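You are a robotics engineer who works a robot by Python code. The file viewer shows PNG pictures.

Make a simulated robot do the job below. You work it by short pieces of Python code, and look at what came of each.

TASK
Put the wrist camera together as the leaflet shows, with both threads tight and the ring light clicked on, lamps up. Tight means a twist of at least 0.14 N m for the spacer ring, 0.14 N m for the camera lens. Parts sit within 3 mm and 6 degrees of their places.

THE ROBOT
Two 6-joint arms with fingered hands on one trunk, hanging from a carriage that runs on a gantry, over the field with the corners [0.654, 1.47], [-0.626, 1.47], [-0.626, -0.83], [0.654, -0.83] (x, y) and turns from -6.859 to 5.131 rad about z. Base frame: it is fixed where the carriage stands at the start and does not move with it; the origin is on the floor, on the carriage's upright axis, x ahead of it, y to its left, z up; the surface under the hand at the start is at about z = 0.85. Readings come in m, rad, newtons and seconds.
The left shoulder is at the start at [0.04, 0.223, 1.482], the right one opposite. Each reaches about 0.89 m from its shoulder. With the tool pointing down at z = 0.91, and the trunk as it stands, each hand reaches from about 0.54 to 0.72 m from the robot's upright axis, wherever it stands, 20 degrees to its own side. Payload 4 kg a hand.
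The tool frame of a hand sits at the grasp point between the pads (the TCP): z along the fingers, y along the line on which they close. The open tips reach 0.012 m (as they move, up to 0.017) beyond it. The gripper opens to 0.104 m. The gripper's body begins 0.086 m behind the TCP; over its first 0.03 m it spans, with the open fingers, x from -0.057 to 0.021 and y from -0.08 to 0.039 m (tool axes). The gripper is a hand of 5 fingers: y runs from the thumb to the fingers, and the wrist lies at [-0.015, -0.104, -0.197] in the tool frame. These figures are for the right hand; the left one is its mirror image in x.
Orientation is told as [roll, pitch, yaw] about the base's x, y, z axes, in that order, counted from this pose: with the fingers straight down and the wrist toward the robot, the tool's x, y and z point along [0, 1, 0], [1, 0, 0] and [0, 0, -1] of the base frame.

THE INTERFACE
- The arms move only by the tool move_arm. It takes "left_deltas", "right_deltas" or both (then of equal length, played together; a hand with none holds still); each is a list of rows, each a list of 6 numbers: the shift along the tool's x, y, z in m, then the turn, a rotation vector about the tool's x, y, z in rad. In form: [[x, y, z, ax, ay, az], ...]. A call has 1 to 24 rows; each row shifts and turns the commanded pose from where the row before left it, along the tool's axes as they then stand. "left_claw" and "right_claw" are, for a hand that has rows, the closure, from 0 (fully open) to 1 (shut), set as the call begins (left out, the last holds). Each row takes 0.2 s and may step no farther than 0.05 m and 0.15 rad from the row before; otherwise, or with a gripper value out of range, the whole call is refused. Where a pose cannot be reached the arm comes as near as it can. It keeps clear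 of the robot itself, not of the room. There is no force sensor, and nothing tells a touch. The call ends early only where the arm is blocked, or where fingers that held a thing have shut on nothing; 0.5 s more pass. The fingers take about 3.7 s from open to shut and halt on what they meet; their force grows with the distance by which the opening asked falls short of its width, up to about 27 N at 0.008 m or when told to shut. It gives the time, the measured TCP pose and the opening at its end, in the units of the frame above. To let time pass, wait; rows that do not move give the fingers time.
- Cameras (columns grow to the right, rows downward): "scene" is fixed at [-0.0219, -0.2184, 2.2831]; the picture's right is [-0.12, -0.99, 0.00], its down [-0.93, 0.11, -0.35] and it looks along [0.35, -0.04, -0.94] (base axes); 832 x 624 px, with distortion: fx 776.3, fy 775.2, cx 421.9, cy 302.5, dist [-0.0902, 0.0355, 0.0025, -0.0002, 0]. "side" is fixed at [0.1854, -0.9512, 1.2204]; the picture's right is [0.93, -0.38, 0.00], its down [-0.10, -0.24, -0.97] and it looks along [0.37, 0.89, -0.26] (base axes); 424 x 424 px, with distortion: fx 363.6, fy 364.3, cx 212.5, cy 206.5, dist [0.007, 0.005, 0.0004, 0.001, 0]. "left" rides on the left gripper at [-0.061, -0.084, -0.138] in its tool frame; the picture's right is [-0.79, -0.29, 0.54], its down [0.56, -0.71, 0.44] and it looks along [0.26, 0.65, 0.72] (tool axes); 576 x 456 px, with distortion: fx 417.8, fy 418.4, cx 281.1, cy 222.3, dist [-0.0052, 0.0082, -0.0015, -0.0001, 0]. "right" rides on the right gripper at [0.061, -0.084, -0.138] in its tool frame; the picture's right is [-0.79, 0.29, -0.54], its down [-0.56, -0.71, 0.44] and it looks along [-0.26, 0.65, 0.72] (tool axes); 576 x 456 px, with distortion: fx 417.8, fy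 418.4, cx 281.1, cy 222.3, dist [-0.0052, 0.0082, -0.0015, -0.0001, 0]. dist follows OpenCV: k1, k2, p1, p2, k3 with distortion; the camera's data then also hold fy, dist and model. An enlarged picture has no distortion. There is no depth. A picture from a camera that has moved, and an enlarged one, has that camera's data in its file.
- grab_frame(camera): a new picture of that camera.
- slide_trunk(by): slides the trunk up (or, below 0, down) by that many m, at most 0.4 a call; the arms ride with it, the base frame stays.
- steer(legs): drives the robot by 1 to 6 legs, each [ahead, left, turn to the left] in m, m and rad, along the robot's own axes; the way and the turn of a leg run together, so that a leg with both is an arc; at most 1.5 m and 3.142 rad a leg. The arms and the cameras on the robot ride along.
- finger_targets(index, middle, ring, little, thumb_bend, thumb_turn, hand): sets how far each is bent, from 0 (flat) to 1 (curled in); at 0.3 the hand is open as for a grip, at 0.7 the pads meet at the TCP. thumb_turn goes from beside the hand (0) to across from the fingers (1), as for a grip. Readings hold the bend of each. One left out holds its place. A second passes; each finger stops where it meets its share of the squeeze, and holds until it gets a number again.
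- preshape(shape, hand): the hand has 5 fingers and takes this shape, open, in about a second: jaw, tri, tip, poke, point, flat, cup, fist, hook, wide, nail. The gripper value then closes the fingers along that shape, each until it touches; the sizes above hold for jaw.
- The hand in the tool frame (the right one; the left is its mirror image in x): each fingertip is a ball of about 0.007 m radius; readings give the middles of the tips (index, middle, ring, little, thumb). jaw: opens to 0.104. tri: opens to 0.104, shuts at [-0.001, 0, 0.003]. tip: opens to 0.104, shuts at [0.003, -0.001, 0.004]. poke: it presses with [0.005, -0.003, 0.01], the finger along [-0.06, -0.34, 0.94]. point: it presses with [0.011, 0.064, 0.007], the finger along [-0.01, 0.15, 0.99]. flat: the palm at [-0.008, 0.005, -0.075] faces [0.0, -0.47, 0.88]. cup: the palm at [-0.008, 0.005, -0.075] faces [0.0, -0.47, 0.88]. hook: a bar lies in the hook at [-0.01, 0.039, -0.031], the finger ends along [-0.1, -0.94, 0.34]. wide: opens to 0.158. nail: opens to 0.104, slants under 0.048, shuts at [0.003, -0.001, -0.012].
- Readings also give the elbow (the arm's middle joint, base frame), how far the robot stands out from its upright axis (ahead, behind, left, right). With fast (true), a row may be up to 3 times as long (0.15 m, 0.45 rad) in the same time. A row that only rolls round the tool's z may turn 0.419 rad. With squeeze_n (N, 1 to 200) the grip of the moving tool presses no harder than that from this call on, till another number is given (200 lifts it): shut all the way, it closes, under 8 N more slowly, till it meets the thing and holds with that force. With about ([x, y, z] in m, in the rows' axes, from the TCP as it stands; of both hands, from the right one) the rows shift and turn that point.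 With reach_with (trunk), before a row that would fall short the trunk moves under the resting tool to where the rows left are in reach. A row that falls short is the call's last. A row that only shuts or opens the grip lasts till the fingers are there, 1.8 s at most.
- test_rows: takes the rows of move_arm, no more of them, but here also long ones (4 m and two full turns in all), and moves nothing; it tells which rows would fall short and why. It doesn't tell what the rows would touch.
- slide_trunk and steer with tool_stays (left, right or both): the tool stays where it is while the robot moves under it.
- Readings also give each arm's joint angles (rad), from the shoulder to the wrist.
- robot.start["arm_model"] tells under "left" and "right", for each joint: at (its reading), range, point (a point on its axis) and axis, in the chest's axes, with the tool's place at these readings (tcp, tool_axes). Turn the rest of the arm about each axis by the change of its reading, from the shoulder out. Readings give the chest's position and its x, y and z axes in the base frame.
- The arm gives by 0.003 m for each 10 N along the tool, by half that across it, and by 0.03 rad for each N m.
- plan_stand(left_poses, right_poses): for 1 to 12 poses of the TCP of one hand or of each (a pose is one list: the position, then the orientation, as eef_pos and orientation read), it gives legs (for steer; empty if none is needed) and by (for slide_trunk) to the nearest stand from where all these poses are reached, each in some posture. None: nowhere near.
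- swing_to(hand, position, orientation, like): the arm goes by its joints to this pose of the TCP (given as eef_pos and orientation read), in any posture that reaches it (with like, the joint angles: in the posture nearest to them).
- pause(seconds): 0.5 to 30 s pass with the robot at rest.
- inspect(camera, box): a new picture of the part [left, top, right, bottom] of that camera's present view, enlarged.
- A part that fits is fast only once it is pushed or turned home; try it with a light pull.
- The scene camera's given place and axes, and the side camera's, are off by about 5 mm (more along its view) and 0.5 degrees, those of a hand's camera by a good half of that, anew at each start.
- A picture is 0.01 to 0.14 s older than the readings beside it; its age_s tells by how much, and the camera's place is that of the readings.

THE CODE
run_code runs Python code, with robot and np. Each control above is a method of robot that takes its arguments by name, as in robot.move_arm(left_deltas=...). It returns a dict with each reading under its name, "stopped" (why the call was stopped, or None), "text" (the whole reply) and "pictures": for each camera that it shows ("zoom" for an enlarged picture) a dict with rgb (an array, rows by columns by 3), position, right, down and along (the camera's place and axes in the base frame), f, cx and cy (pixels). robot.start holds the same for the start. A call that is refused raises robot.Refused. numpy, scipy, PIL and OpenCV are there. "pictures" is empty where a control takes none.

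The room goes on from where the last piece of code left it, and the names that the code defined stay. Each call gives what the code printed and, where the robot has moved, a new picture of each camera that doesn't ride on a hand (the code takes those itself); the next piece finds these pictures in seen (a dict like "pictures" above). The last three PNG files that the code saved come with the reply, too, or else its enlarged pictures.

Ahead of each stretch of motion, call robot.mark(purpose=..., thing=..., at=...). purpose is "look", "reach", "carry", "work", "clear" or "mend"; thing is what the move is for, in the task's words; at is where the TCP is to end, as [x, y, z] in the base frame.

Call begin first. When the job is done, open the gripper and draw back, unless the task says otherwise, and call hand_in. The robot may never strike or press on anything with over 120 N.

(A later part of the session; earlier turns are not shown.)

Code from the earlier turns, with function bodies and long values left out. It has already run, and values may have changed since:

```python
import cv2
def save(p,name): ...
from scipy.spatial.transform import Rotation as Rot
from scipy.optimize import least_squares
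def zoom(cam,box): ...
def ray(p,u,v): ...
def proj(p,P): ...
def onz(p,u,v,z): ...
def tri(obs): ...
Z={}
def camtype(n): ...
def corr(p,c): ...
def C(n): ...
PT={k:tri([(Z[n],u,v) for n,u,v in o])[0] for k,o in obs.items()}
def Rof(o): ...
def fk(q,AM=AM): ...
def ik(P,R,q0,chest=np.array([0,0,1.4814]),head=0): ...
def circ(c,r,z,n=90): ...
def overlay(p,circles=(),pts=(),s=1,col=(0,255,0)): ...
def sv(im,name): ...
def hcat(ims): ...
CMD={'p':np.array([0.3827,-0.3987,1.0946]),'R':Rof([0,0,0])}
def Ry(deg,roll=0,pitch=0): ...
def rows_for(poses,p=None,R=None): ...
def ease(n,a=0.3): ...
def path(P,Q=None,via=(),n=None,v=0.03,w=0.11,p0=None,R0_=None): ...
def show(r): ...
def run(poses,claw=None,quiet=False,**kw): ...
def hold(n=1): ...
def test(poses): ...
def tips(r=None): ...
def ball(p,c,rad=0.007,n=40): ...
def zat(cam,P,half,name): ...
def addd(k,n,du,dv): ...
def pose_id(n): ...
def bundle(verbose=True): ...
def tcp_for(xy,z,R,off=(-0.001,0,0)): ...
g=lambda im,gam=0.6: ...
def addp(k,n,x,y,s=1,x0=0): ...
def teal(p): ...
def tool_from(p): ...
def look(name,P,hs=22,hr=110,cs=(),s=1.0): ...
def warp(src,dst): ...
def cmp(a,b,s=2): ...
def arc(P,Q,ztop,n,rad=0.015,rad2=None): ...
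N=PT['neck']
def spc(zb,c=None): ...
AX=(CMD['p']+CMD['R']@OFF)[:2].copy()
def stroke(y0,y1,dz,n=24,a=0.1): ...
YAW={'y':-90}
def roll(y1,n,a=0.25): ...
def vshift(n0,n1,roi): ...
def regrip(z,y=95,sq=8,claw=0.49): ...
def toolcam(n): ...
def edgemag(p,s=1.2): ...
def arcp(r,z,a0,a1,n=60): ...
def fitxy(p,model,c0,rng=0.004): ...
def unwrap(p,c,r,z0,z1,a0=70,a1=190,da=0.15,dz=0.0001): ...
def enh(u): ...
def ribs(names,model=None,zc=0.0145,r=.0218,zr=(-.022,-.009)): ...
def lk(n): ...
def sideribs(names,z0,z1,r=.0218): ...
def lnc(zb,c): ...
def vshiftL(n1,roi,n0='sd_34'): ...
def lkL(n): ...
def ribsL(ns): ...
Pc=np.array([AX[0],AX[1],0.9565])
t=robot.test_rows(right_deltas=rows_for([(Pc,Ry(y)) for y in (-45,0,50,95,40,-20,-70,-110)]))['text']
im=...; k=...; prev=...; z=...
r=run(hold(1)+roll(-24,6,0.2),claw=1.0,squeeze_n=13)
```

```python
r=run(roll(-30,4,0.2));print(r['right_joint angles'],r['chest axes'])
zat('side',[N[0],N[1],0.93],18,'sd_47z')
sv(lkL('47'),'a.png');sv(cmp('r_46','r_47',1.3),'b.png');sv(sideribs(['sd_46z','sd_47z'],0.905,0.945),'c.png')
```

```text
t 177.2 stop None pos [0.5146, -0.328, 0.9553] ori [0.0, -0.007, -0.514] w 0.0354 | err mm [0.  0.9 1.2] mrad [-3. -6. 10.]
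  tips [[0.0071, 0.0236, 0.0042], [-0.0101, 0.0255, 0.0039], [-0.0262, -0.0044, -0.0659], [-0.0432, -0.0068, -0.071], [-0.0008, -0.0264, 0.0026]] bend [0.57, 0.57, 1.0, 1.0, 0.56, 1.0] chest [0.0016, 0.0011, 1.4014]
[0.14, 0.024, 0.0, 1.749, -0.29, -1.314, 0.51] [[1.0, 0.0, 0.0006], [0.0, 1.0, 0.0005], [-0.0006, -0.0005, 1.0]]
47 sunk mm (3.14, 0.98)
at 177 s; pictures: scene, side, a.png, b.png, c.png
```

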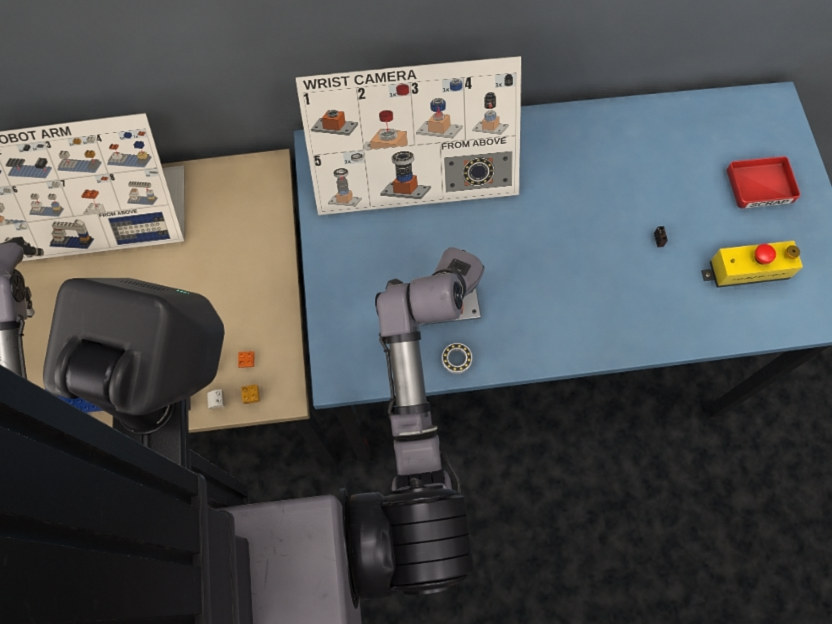

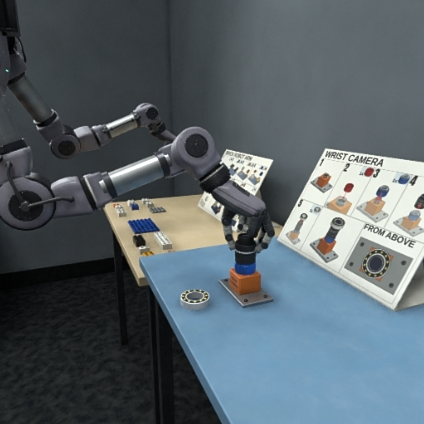

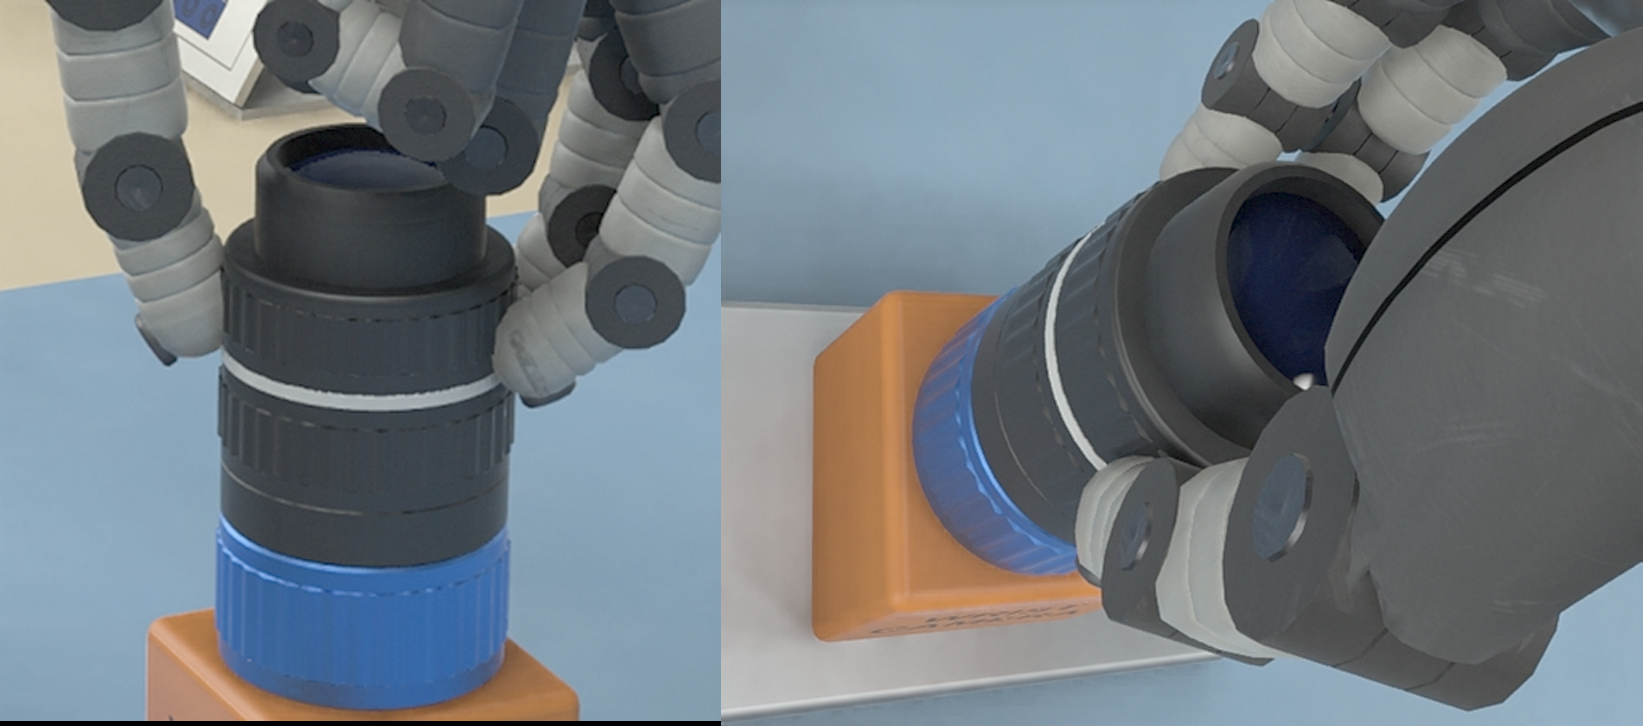

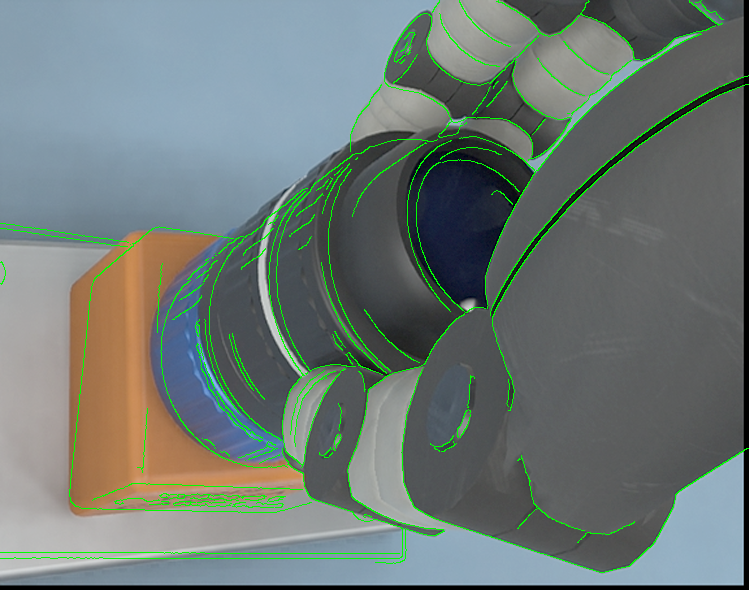

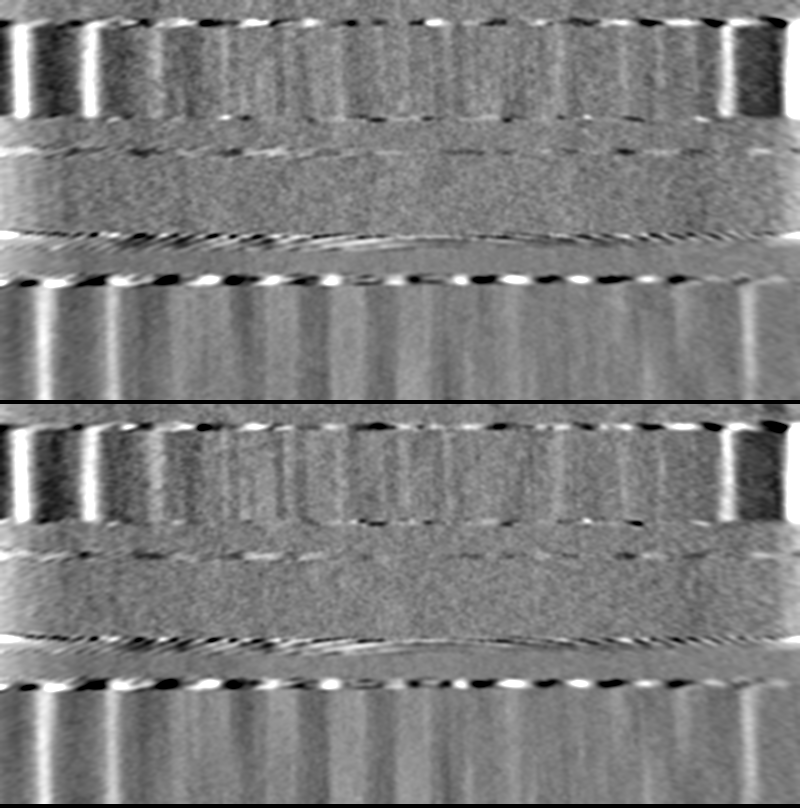

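```python
robot.mark(purpose='clear',thing='camera lens',at=[AX[0],AX[1],1.005])
r=run(hold(1),claw=0.42)
zat('side',[N[0],N[1],0.93],18,'sd_48z')
G=PT['ring'];P=tcp_for(G[:2]+[-0.0004,0.0005],0.8665,Ry(-15),off=(-0.0005,-0.0004,0))
robot.mark(purpose='reach',thing='ring light',at=[P[0],P[1],0.863])
ps=arc(P,Ry(-15),1.012,22,rad=0.018);t=robot.test_rows(right_deltas=rows_for(ps))['text'];print(t[:80]);assert t.startswith('every')
r=run(ps,claw=0.31);YAW['y']=-15
def rgc(zb,c):return [(c,.029,zb),(c,.029,zb+.013),(c,.017,zb+.0138)]
tp=tips()
a=zat('side',[G[0],G[1],0.865],34,'sd_49');b=zat('right',[G[0],G[1],0.862],150,'r_49')
sv(g(hcat([overlay(a,rgc(.8508,G)+[ball(a,t) for t in tp[[0,1,4]]],s=2),overlay(b,rgc(.8508,G),s=1.8)])),'a.png')
a=zat('side',[N[0],N[1],0.94],26,'sd_49s')
sv(g(hcat([overlay(a,[(N,.0212,.8985),(N,.0212,.9217),(N,.021,.9635),(N,.017,.9648),(N,.0155,.9765)],s=2),sideribs(['sd_47z','sd_49s'],0.905,0.945)])),'b.png')
```

```text
t 178.7 stop None pos [0.5135, -0.3287, 0.9539] ori [-0.002, 0.002, -0.524] w 0.0594 | err mm [-1.1  0.2 -0.2] mrad [-1.  3. -0.]
  tips [[0.009, 0.0376, 0.0039], [-0.0101, 0.0375, 0.004], [-0.0261, -0.0079, -0.0563], [-0.0413, -0.0092, -0.0612], [-0.0001, -0.0378, 0.003]] bend [0.47, 0.47, 0.95, 0.96, 0.48, 0.99] chest [-0.0011, -0.0002, 1.4019]
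every row is in reach
right fingertips at the last pose, as now bent (base frame
t 183.3 stop None pos [0.4005, -0.3314, 0.869] ori [-0.003, 0.002, -0.26] w 0.0702 | err mm [-2.1 -0.9  2.5] mrad [-2.  3.  2.]
  tips [[0.0093, 0.0441, 0.004], [-0.0094, 0.0427, 0.0041], [-0.0261, -0.0079, -0.0563], [-0.0413, -0.0092, -0.0612], [-0.0003, -0.0437, 0.0029]] bend [0.42, 0.42, 0.95, 0.96, 0.44, 0.99] chest [-0.0011, -0.0002, 1.4019]
at 183 s; pictures: scene, side, a.png, b.png
```

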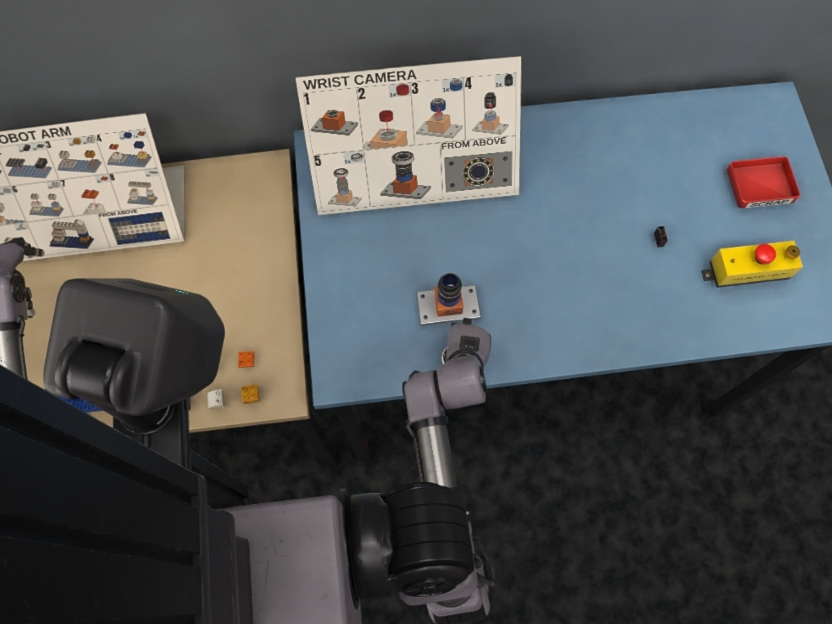

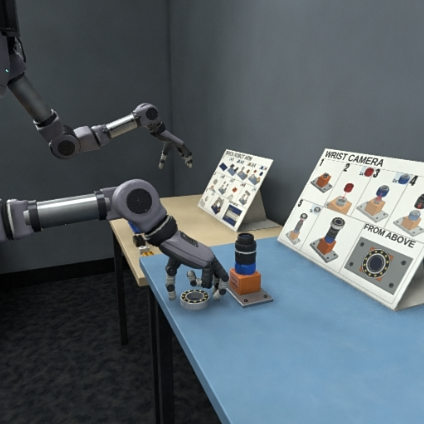

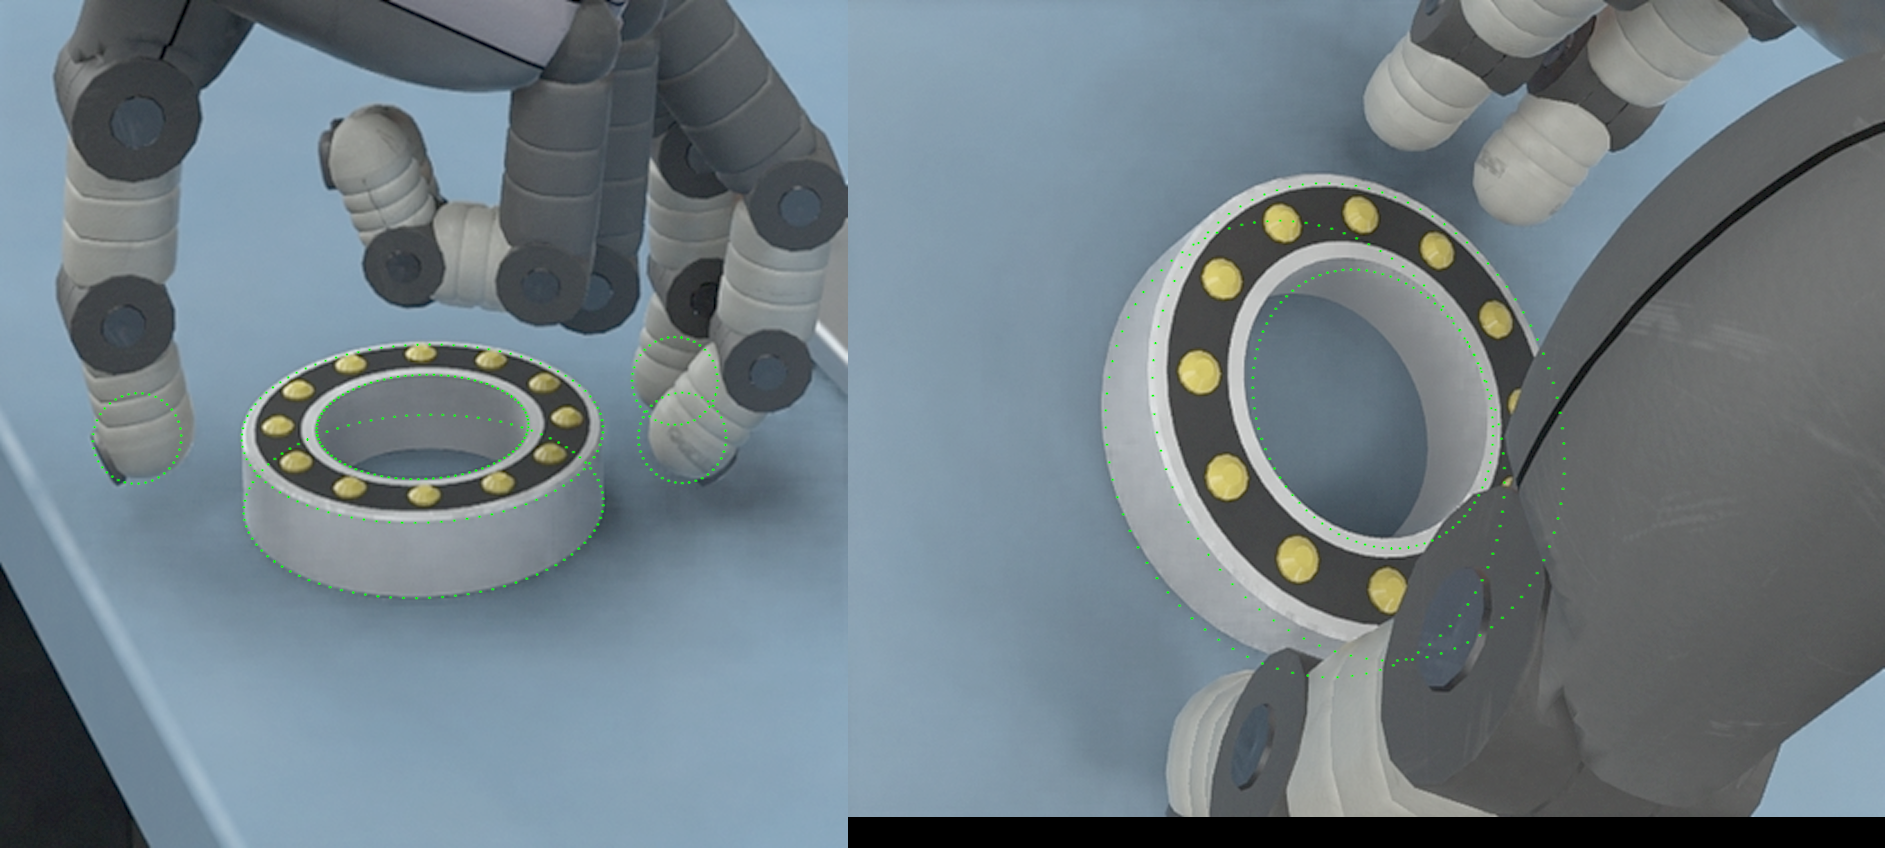

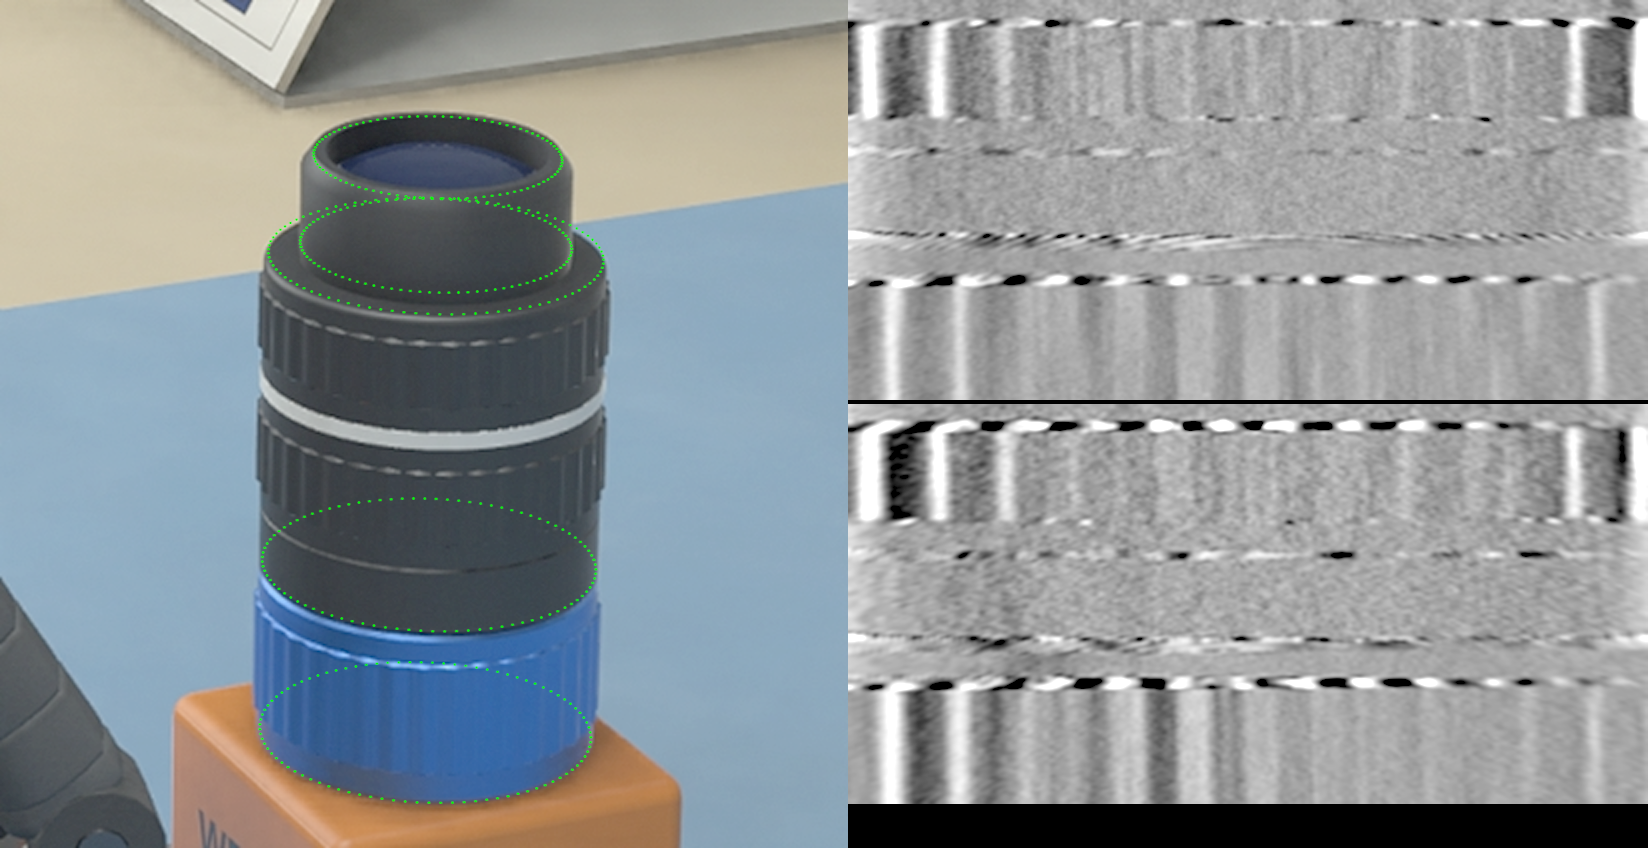

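```python
MR=np.vstack([arcp(.0189,0,0,190),arcp(.0268,0,0,170)])
c=fitxy(toolcam('r_49'),MR,[0,0,-0.0044]);print('ring in hand',c.round(4))
P=CMD['p']+[0,0,-0.0057]+CMD['R']@np.array([np.clip(c[1]+0.0003,-.0015,.0015),0,0])
robot.mark(purpose='reach',thing='ring light',at=P.tolist())
r=run(path(P,n=3))
r=run(hold(1),claw=1.0,squeeze_n=4)
sv(look('50',[G[0],G[1],0.862],hs=32,hr=150,cs=rgc(.8508,G)),'c.png')
if 0.048<r['right_grip_width']<0.058:
    robot.mark(purpose='carry',thing='ring light',at=[AX[0],AX[1],0.976])
    r=run(path(CMD['p']+[0,0,0.007],n=4))
    sv(look('51',[G[0],G[1],0.868],hs=32,hr=150),'a.png');sv(cmp('r_50','r_51',1.6),'b.png')
```

```text
ring in hand [ 0.0023  0.0007 -0.0044]
t 184.1 stop None pos [0.4015, -0.3296, 0.863] ori [-0.003, 0.0, -0.26] w 0.07 | err mm [-1.4 -0.   2.2] mrad [-3.  1.  2.]
  tips [[0.0093, 0.0441, 0.004], [-0.0094, 0.0427, 0.0041], [-0.0261, -0.0079, -0.0563], [-0.0413, -0.0092, -0.0612], [-0.0003, -0.0437, 0.0029]] bend [0.42, 0.42, 0.95, 0.96, 0.44, 0.99] chest [-0.0011, -0.0002, 1.402]
t 185.6 stop None pos [0.4014, -0.3296, 0.8631] ori [-0.003, 0.0, -0.26] w 0.0521 | err mm [-1.5 -0.   2.3] mrad [-3.  1.  2.]
  tips [[0.0089, 0.0327, 0.004], [-0.0101, 0.0334, 0.0039], [-0.0267, -0.0071, -0.0592], [-0.0421, -0.0091, -0.0647], [0.0007, -0.0338, 0.0034]] bend [0.5, 0.49, 0.97, 0.98, 0.51, 1.0] chest [-0.0011, -0.0002, 1.4019]
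t 186.7 stop None pos [0.4018, -0.3297, 0.8683] ori [-0.003, 0.0, -0.26] w 0.0522 | err mm [-1.1 -0.1  0.5] mrad [-3.  1.  2.]
  tips [[0.0089, 0.0327, 0.004], [-0.0101, 0.0334, 0.0039], [-0.0272, -0.0058, -0.0632], [-0.0417, -0.0099, -0.0681], [0.0007, -0.0338, 0.0034]] bend [0.5, 0.49, 1.0, 1.0, 0.5, 1.0] chest [-0.0011, -0.0002, 1.4019]
at 187 s; pictures: scene, side, c.png, a.png, b.png
```

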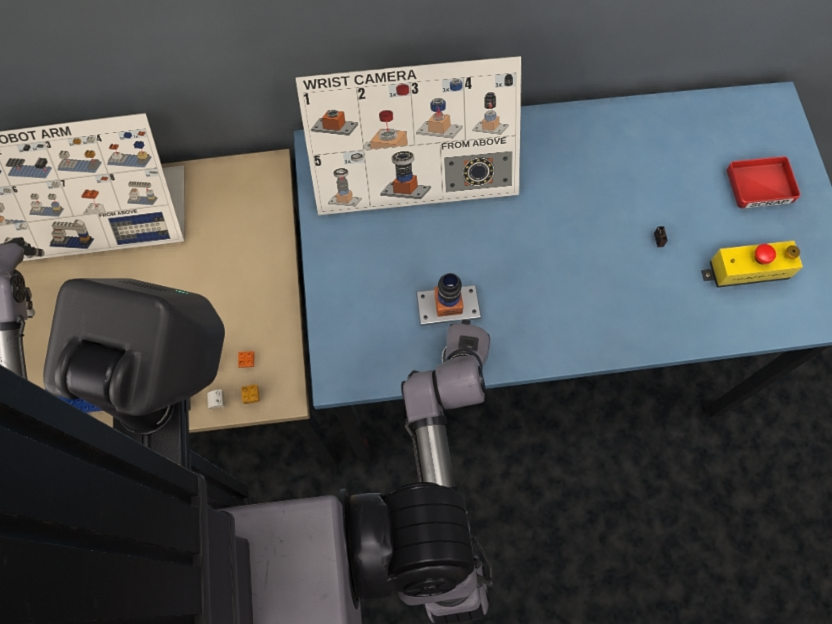

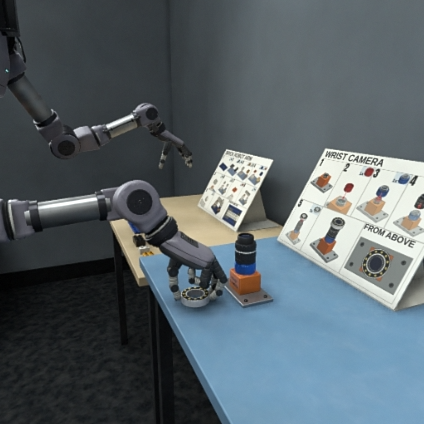

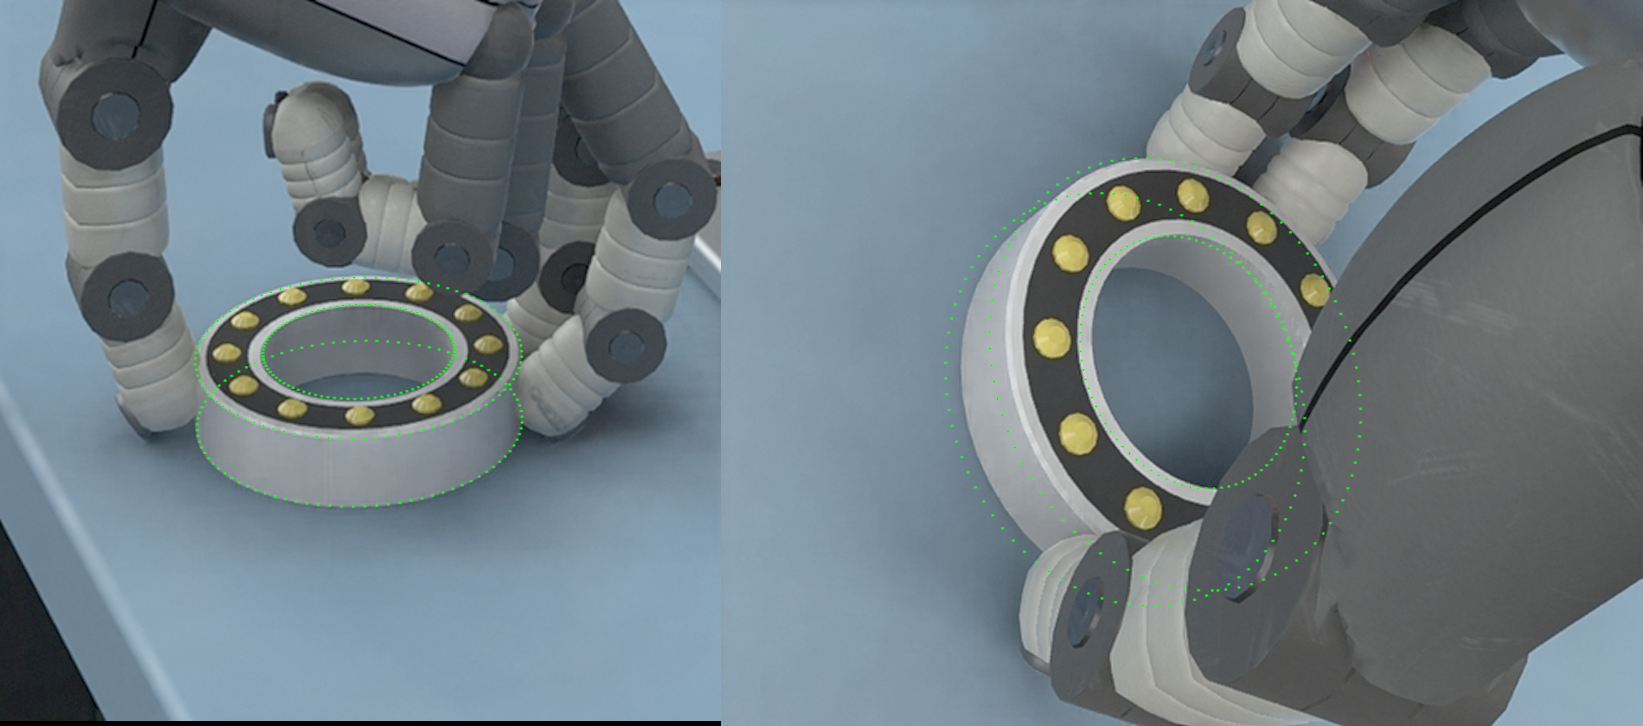

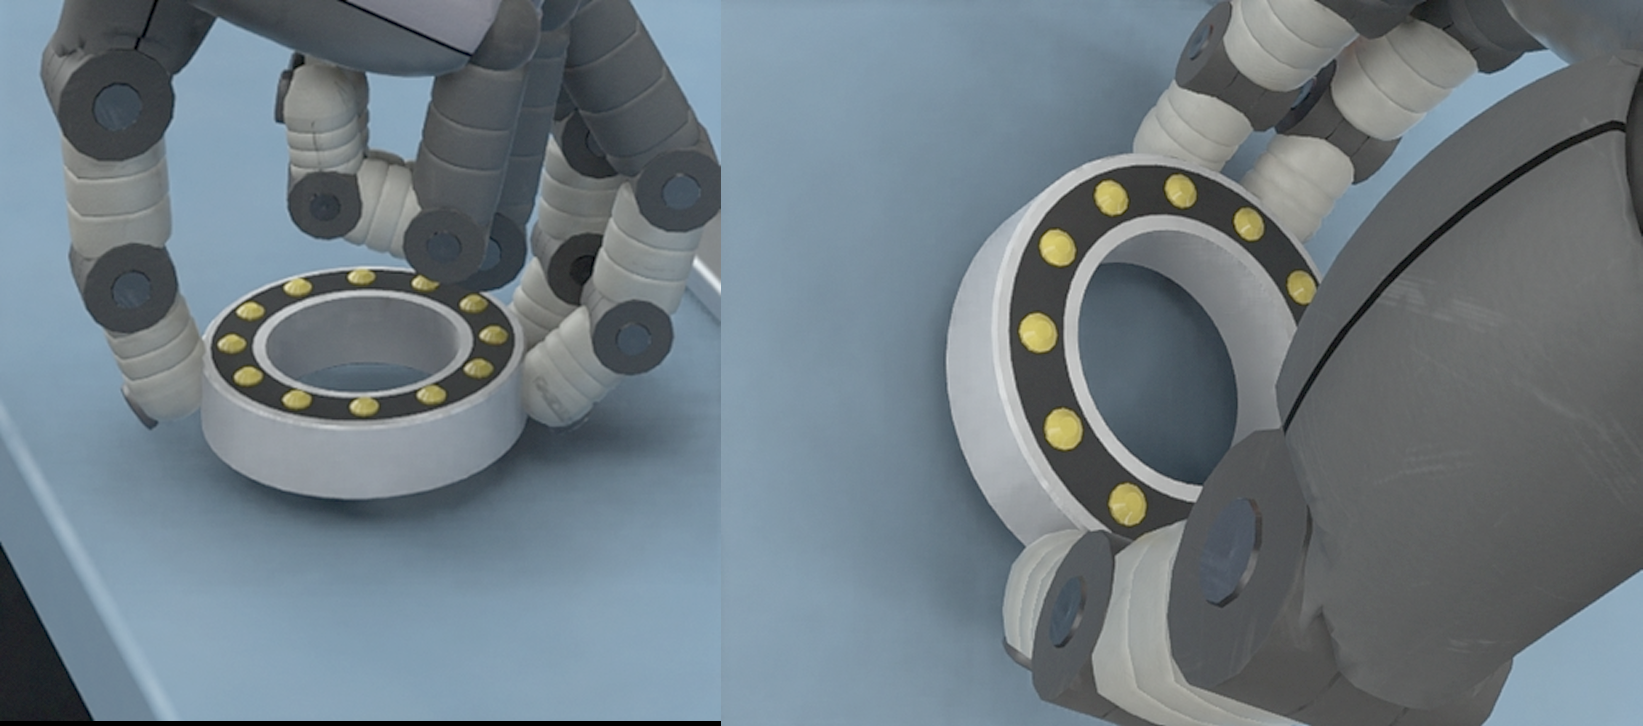

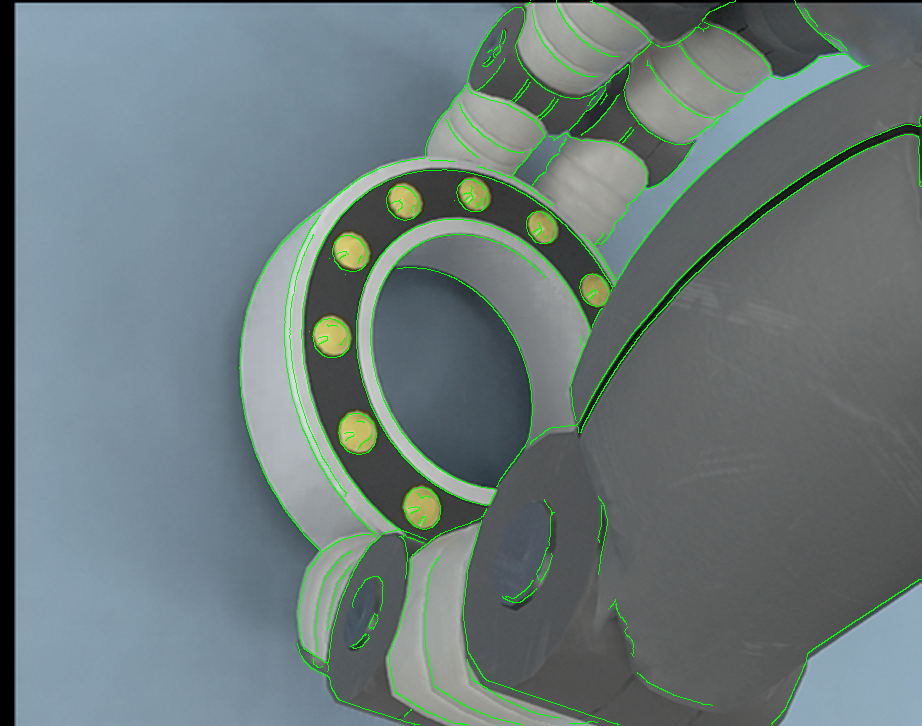

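```python
def lamps(p,amin=15):
    im=np.asarray(p['rgb']).astype(int);m=((im[...,0]-im[...,2]>45)&(im[...,1]-im[...,2]>40)&(im[...,1]>0.75*im[...,0])).astype(np.uint8)
    m=cv2.morphologyEx(m,cv2.MORPH_CLOSE,np.ones((5,5),np.uint8))
    n,l,st,c=cv2.connectedComponentsWithStats(m);return c[1:][st[1:,4]>amin]
def phase(xy):
    d=xy-xy.mean(0);return np.degrees(np.angle(np.exp(12j*np.arctan2(d[:,1],d[:,0])).mean()))/12,np.linalg.norm(d,axis=1).mean()
lp=lamps(Z['sc_fr']);print(len(lp),phase(np.array([onz(C('sc_fr'),u,v,0.8655)[:2] for u,v in lp])))
Z['sc_top']=zoom('scene',[435,140,520,204]);save(Z['sc_top'],'a.png');LP=lamps(Z['sc_top']);print(len(LP),LP.round(0).tolist())
```

```text
12 (np.float64(11.096389214187715), np.float64(0.02321024496822947))
12 [[423.0, 201.0], [486.0, 210.0], [360.0, 222.0], [533.0, 246.0], [315.0, 268.0], [550.0, 301.0], [300.0, 326.0], [533.0, 358.0], [318.0, 380.0], [488.0, 403.0], [364.0, 415.0], [426.0, 423.0]]
at 187 s; pictures: a.png
```

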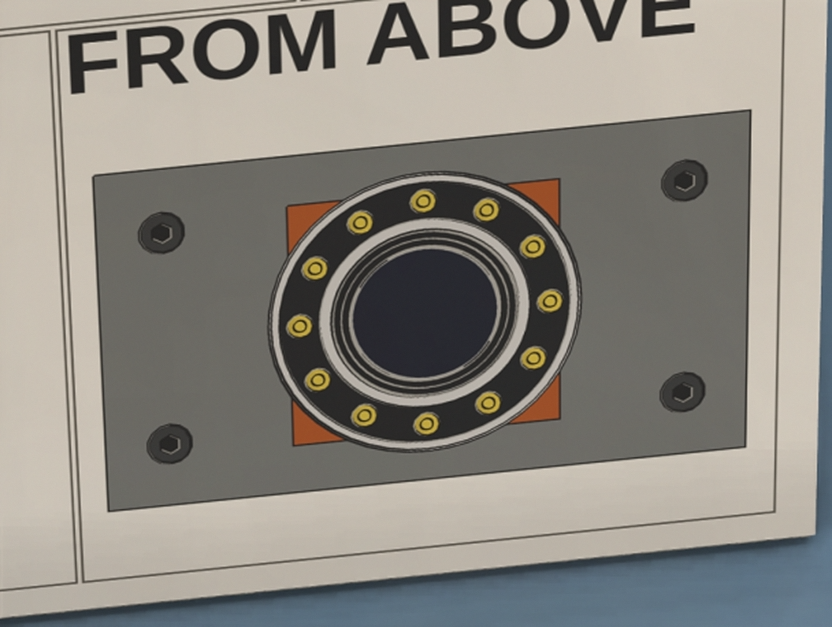

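```python
OFF=np.array([-0.0008,0.0,0])
P=tcp_for(AX,0.993,Ry(-26),off=OFF)
ps=arc(P,Ry(-26),1.008,24,rad=0.016);t=robot.test_rows(right_deltas=rows_for(ps))['text'];assert t.startswith('every')
robot.mark(purpose='carry',thing='ring light',at=[P[0],P[1],0.975])
r=run(ps);YAW['y']=-26
cs=[(N,.021,.9635),(N,.0155,.9767)]+rgc(0.982,N)
sv(look('52',[N[0],N[1],0.975],hs=26,hr=150,cs=cs,s=1.15),'a.png');sv(cmp('r_51','r_52',1.3),'b.png')
```

```text
t 191.7 stop None pos [0.5133, -0.3287, 0.9934] ori [-0.001, -0.002, -0.45] w 0.0521 | err mm [-1.6 -0.6  0.4] mrad [-2. -1.  4.]
  tips [[0.0089, 0.0327, 0.004], [-0.0101, 0.0334, 0.0039], [-0.0272, -0.0058, -0.0632], [-0.0423, -0.0076, -0.0683], [-0.0009, -0.0346, 0.0031]] bend [0.5, 0.49, 1.0, 1.0, 0.5, 1.0] chest [-0.0012, -0.0002, 1.4019]
at 192 s; pictures: scene, side, a.png, b.png
```

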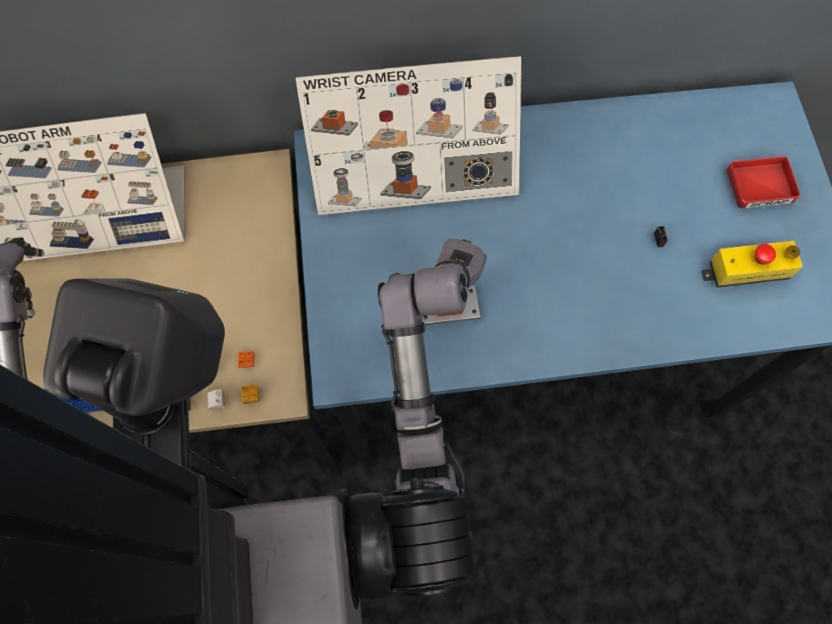

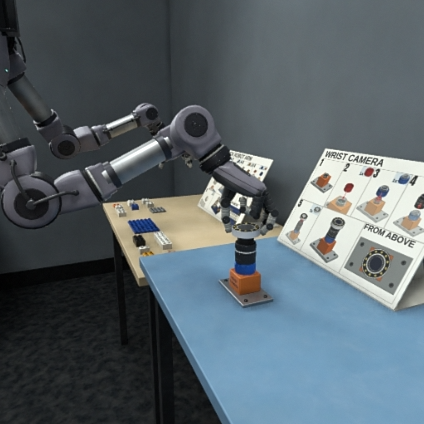

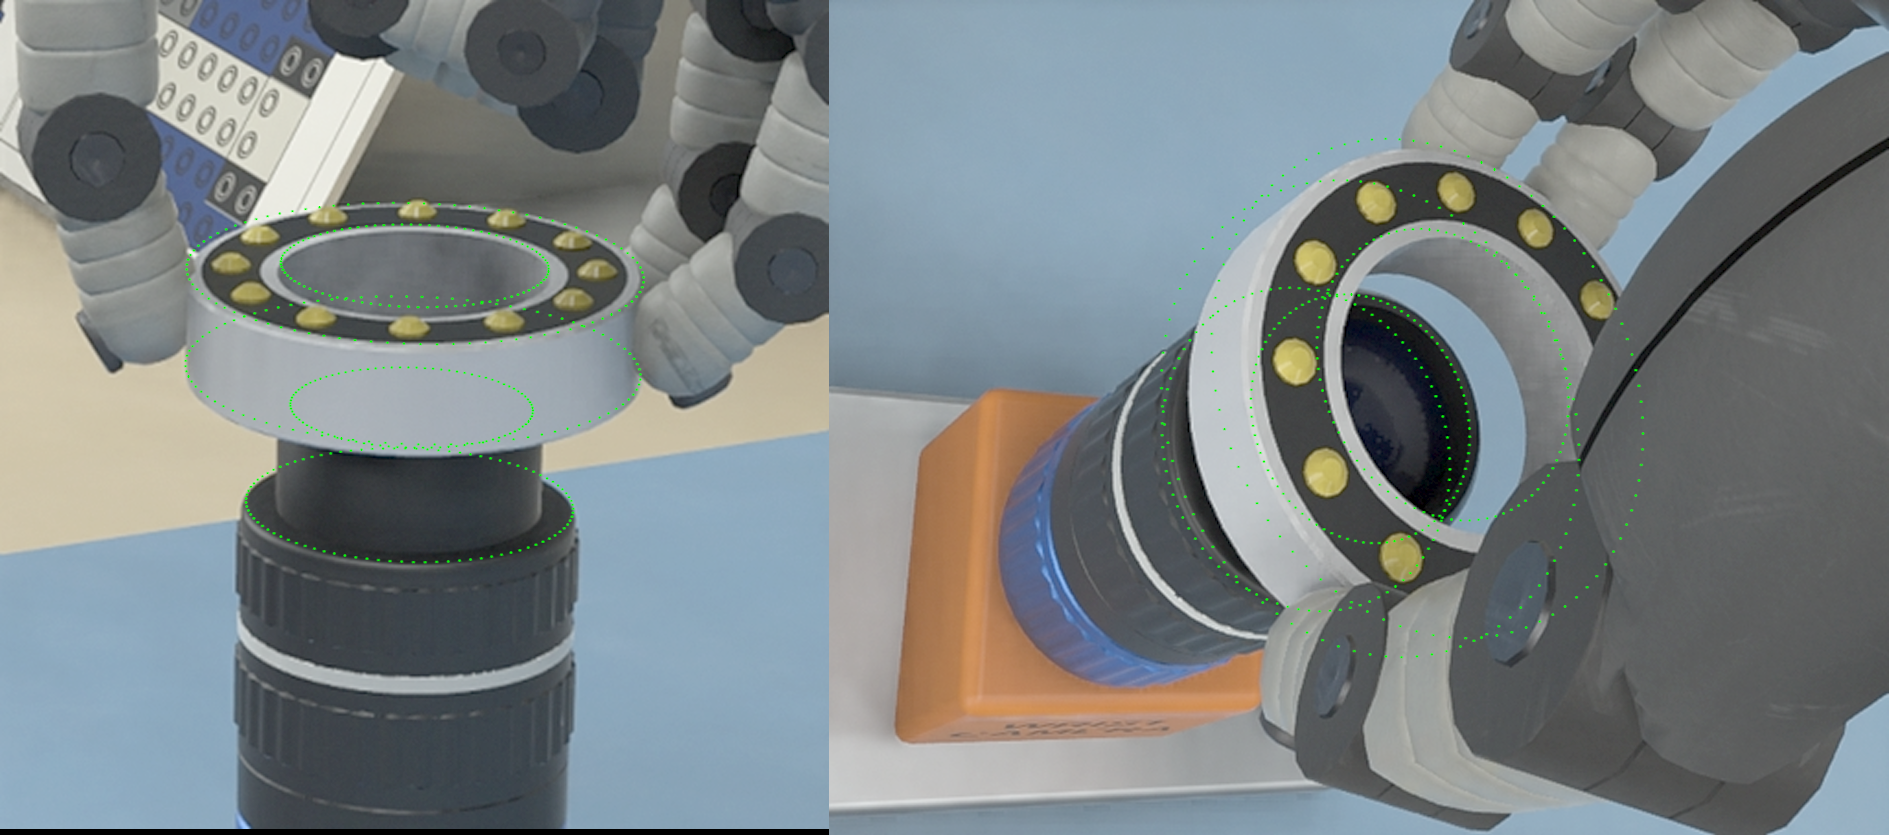

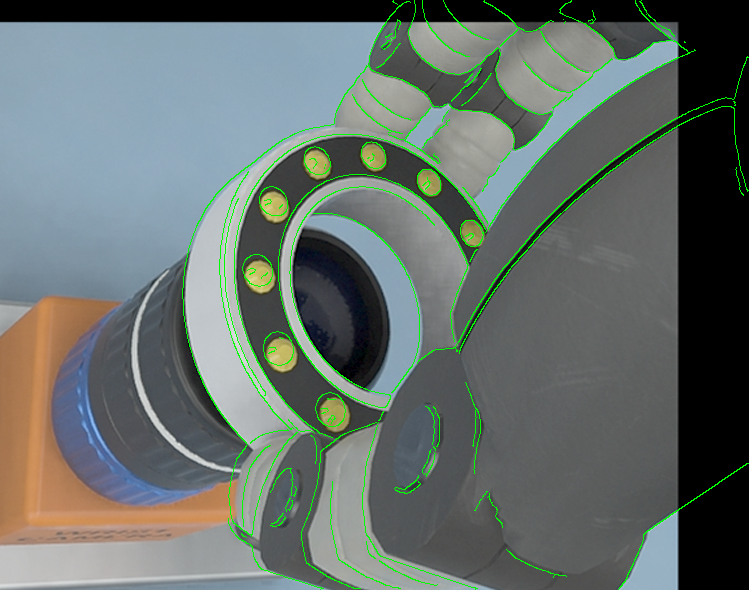

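```python
def lampfit(n,zc,ph0=0):
    a=C('sd_'+n);b=C('r_'+n)
    az=np.degrees(np.arctan2(*(b['position'][:2]-N[:2])[::-1]))
    MLs=np.vstack([arcp(.0213,.9217,az-50,az+50),arcp(.0215,.9457,az-55,az+55),arcp(.0215,.9477,az-55,az+55),arcp(.0215,.8987,az-50,az+50)])
    d=fitxy(b,MLs,[N[0],N[1],0])-[N[0],N[1],0];b=dict(b);b['position']=b['position']-d;print('cam shift',d.round(4))
    la=lamps(a,40);lb=lamps(b,200)
    def pts(x):
        t=np.radians(x[3]+30*np.arange(12));return x[:3]+Rot.from_rotvec([x[4],x[5],0]).apply(np.stack([.0232*np.cos(t),.0232*np.sin(t),0*t],1))
    def f(x):
        res=[]
        for p,l in ((a,la),(b,lb)):
            uv=proj(p,pts(x))
            for q in l:res+=list(uv[np.argmin(np.linalg.norm(uv-q,axis=1))]-q)
        return res
    s=least_squares(f,[N[0],N[1],zc,ph0,0,0],x_scale=[.001,.001,.001,1,.01,.01],loss='soft_l1')
    print(len(la),len(lb),'off mm',((s.x[:2]-N[:2])*1000).round(2),'z',s.x[2].round(4),'phase',s.x[3].round(1),'tilt',np.degrees(s.x[4:]).round(1),'rms',np.sqrt(np.mean(s.fun**2)).round(2))
    return s.x,g(hcat([overlay(a,pts=pts(s.x),s=1.7),overlay(b,[MLs+[N[0],N[1],0],(N,.0155,.9767),(N,.0138,.9767)],pts=pts(s.x),s=1.9)]))
x,im=lampfit('52',0.9967);sv(im,'a.png')
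```

```text
cam shift [ 0.0001 -0.0012  0.    ]
12 8 off mm [-1.18 -1.88] z 0.9963 phase 1.3 tilt [ 0.4 -1. ] rms 0.32
at 192 s; pictures: a.png
```

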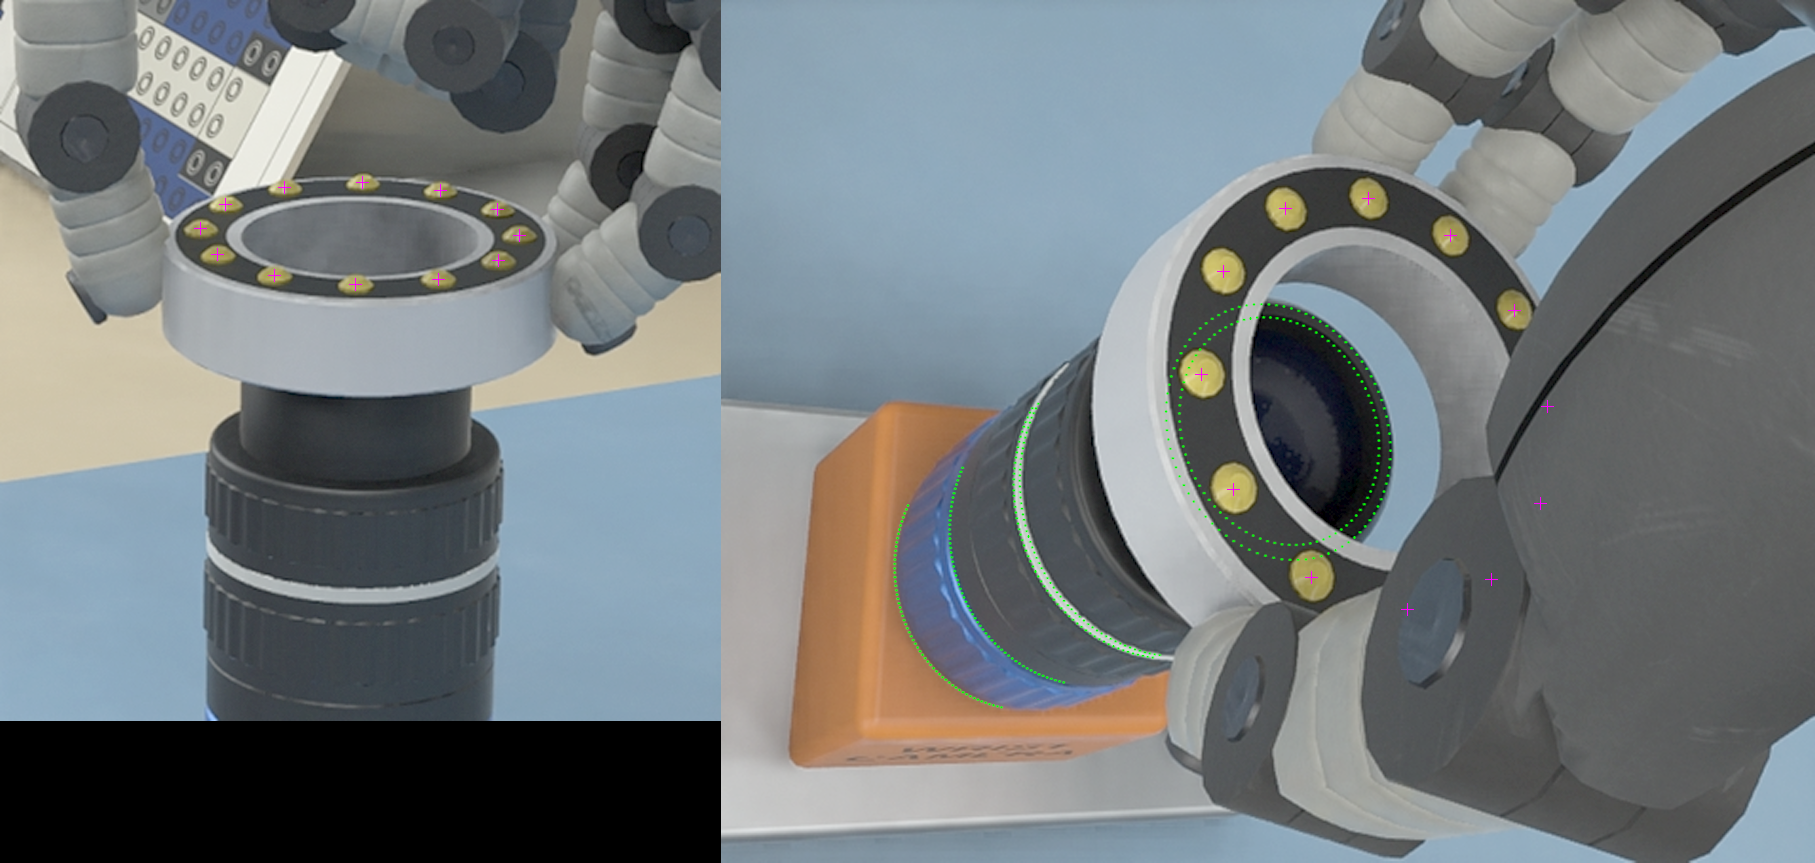

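```python
P=CMD['p']+[0.0008,0.0017,0];P[2]=0.9815
robot.mark(purpose='carry',thing='ring light',at=[P[0],P[1],0.975])
r=run(path(P,Ry(-27),n=8,via=[[P[0],P[1],0.993],[P[0],P[1],0.991]]));YAW['y']=-27;print(r['chest axes'])
look('53',[N[0],N[1],0.970],hs=26,hr=150)
x,im=lampfit('53',0.985);sv(im,'a.png');sv(cmp('r_52','r_53',1.3),'b.png')
```

```text
t 193.4 stop None pos [0.5141, -0.3278, 0.9844] ori [-0.002, -0.002, -0.468] w 0.0522 | err mm [-1.6 -1.4  2.9] mrad [-3. -1.  3.]
  tips [[0.0089, 0.0327, 0.004], [-0.0101, 0.0334, 0.0039], [-0.0272, -0.0058, -0.0632], [-0.0423, -0.0076, -0.0683], [0.0, -0.0334, 0.0029]] bend [0.5, 0.5, 1.0, 1.0, 0.51, 1.0] chest [-0.0011, -0.0003, 1.402]
[[1.0, 0.0, 0.0], [0.0, 1.0, -0.0001], [0.0, 0.0001, 1.0]]
cam shift [ 0.0009 -0.0012  0.    ]
12 7 off mm [-0.01  0.77] z 0.9875 phase -0.9 tilt [-2.9  0.1] rms 0.54
at 193 s; pictures: scene, side, a.png, b.png
```

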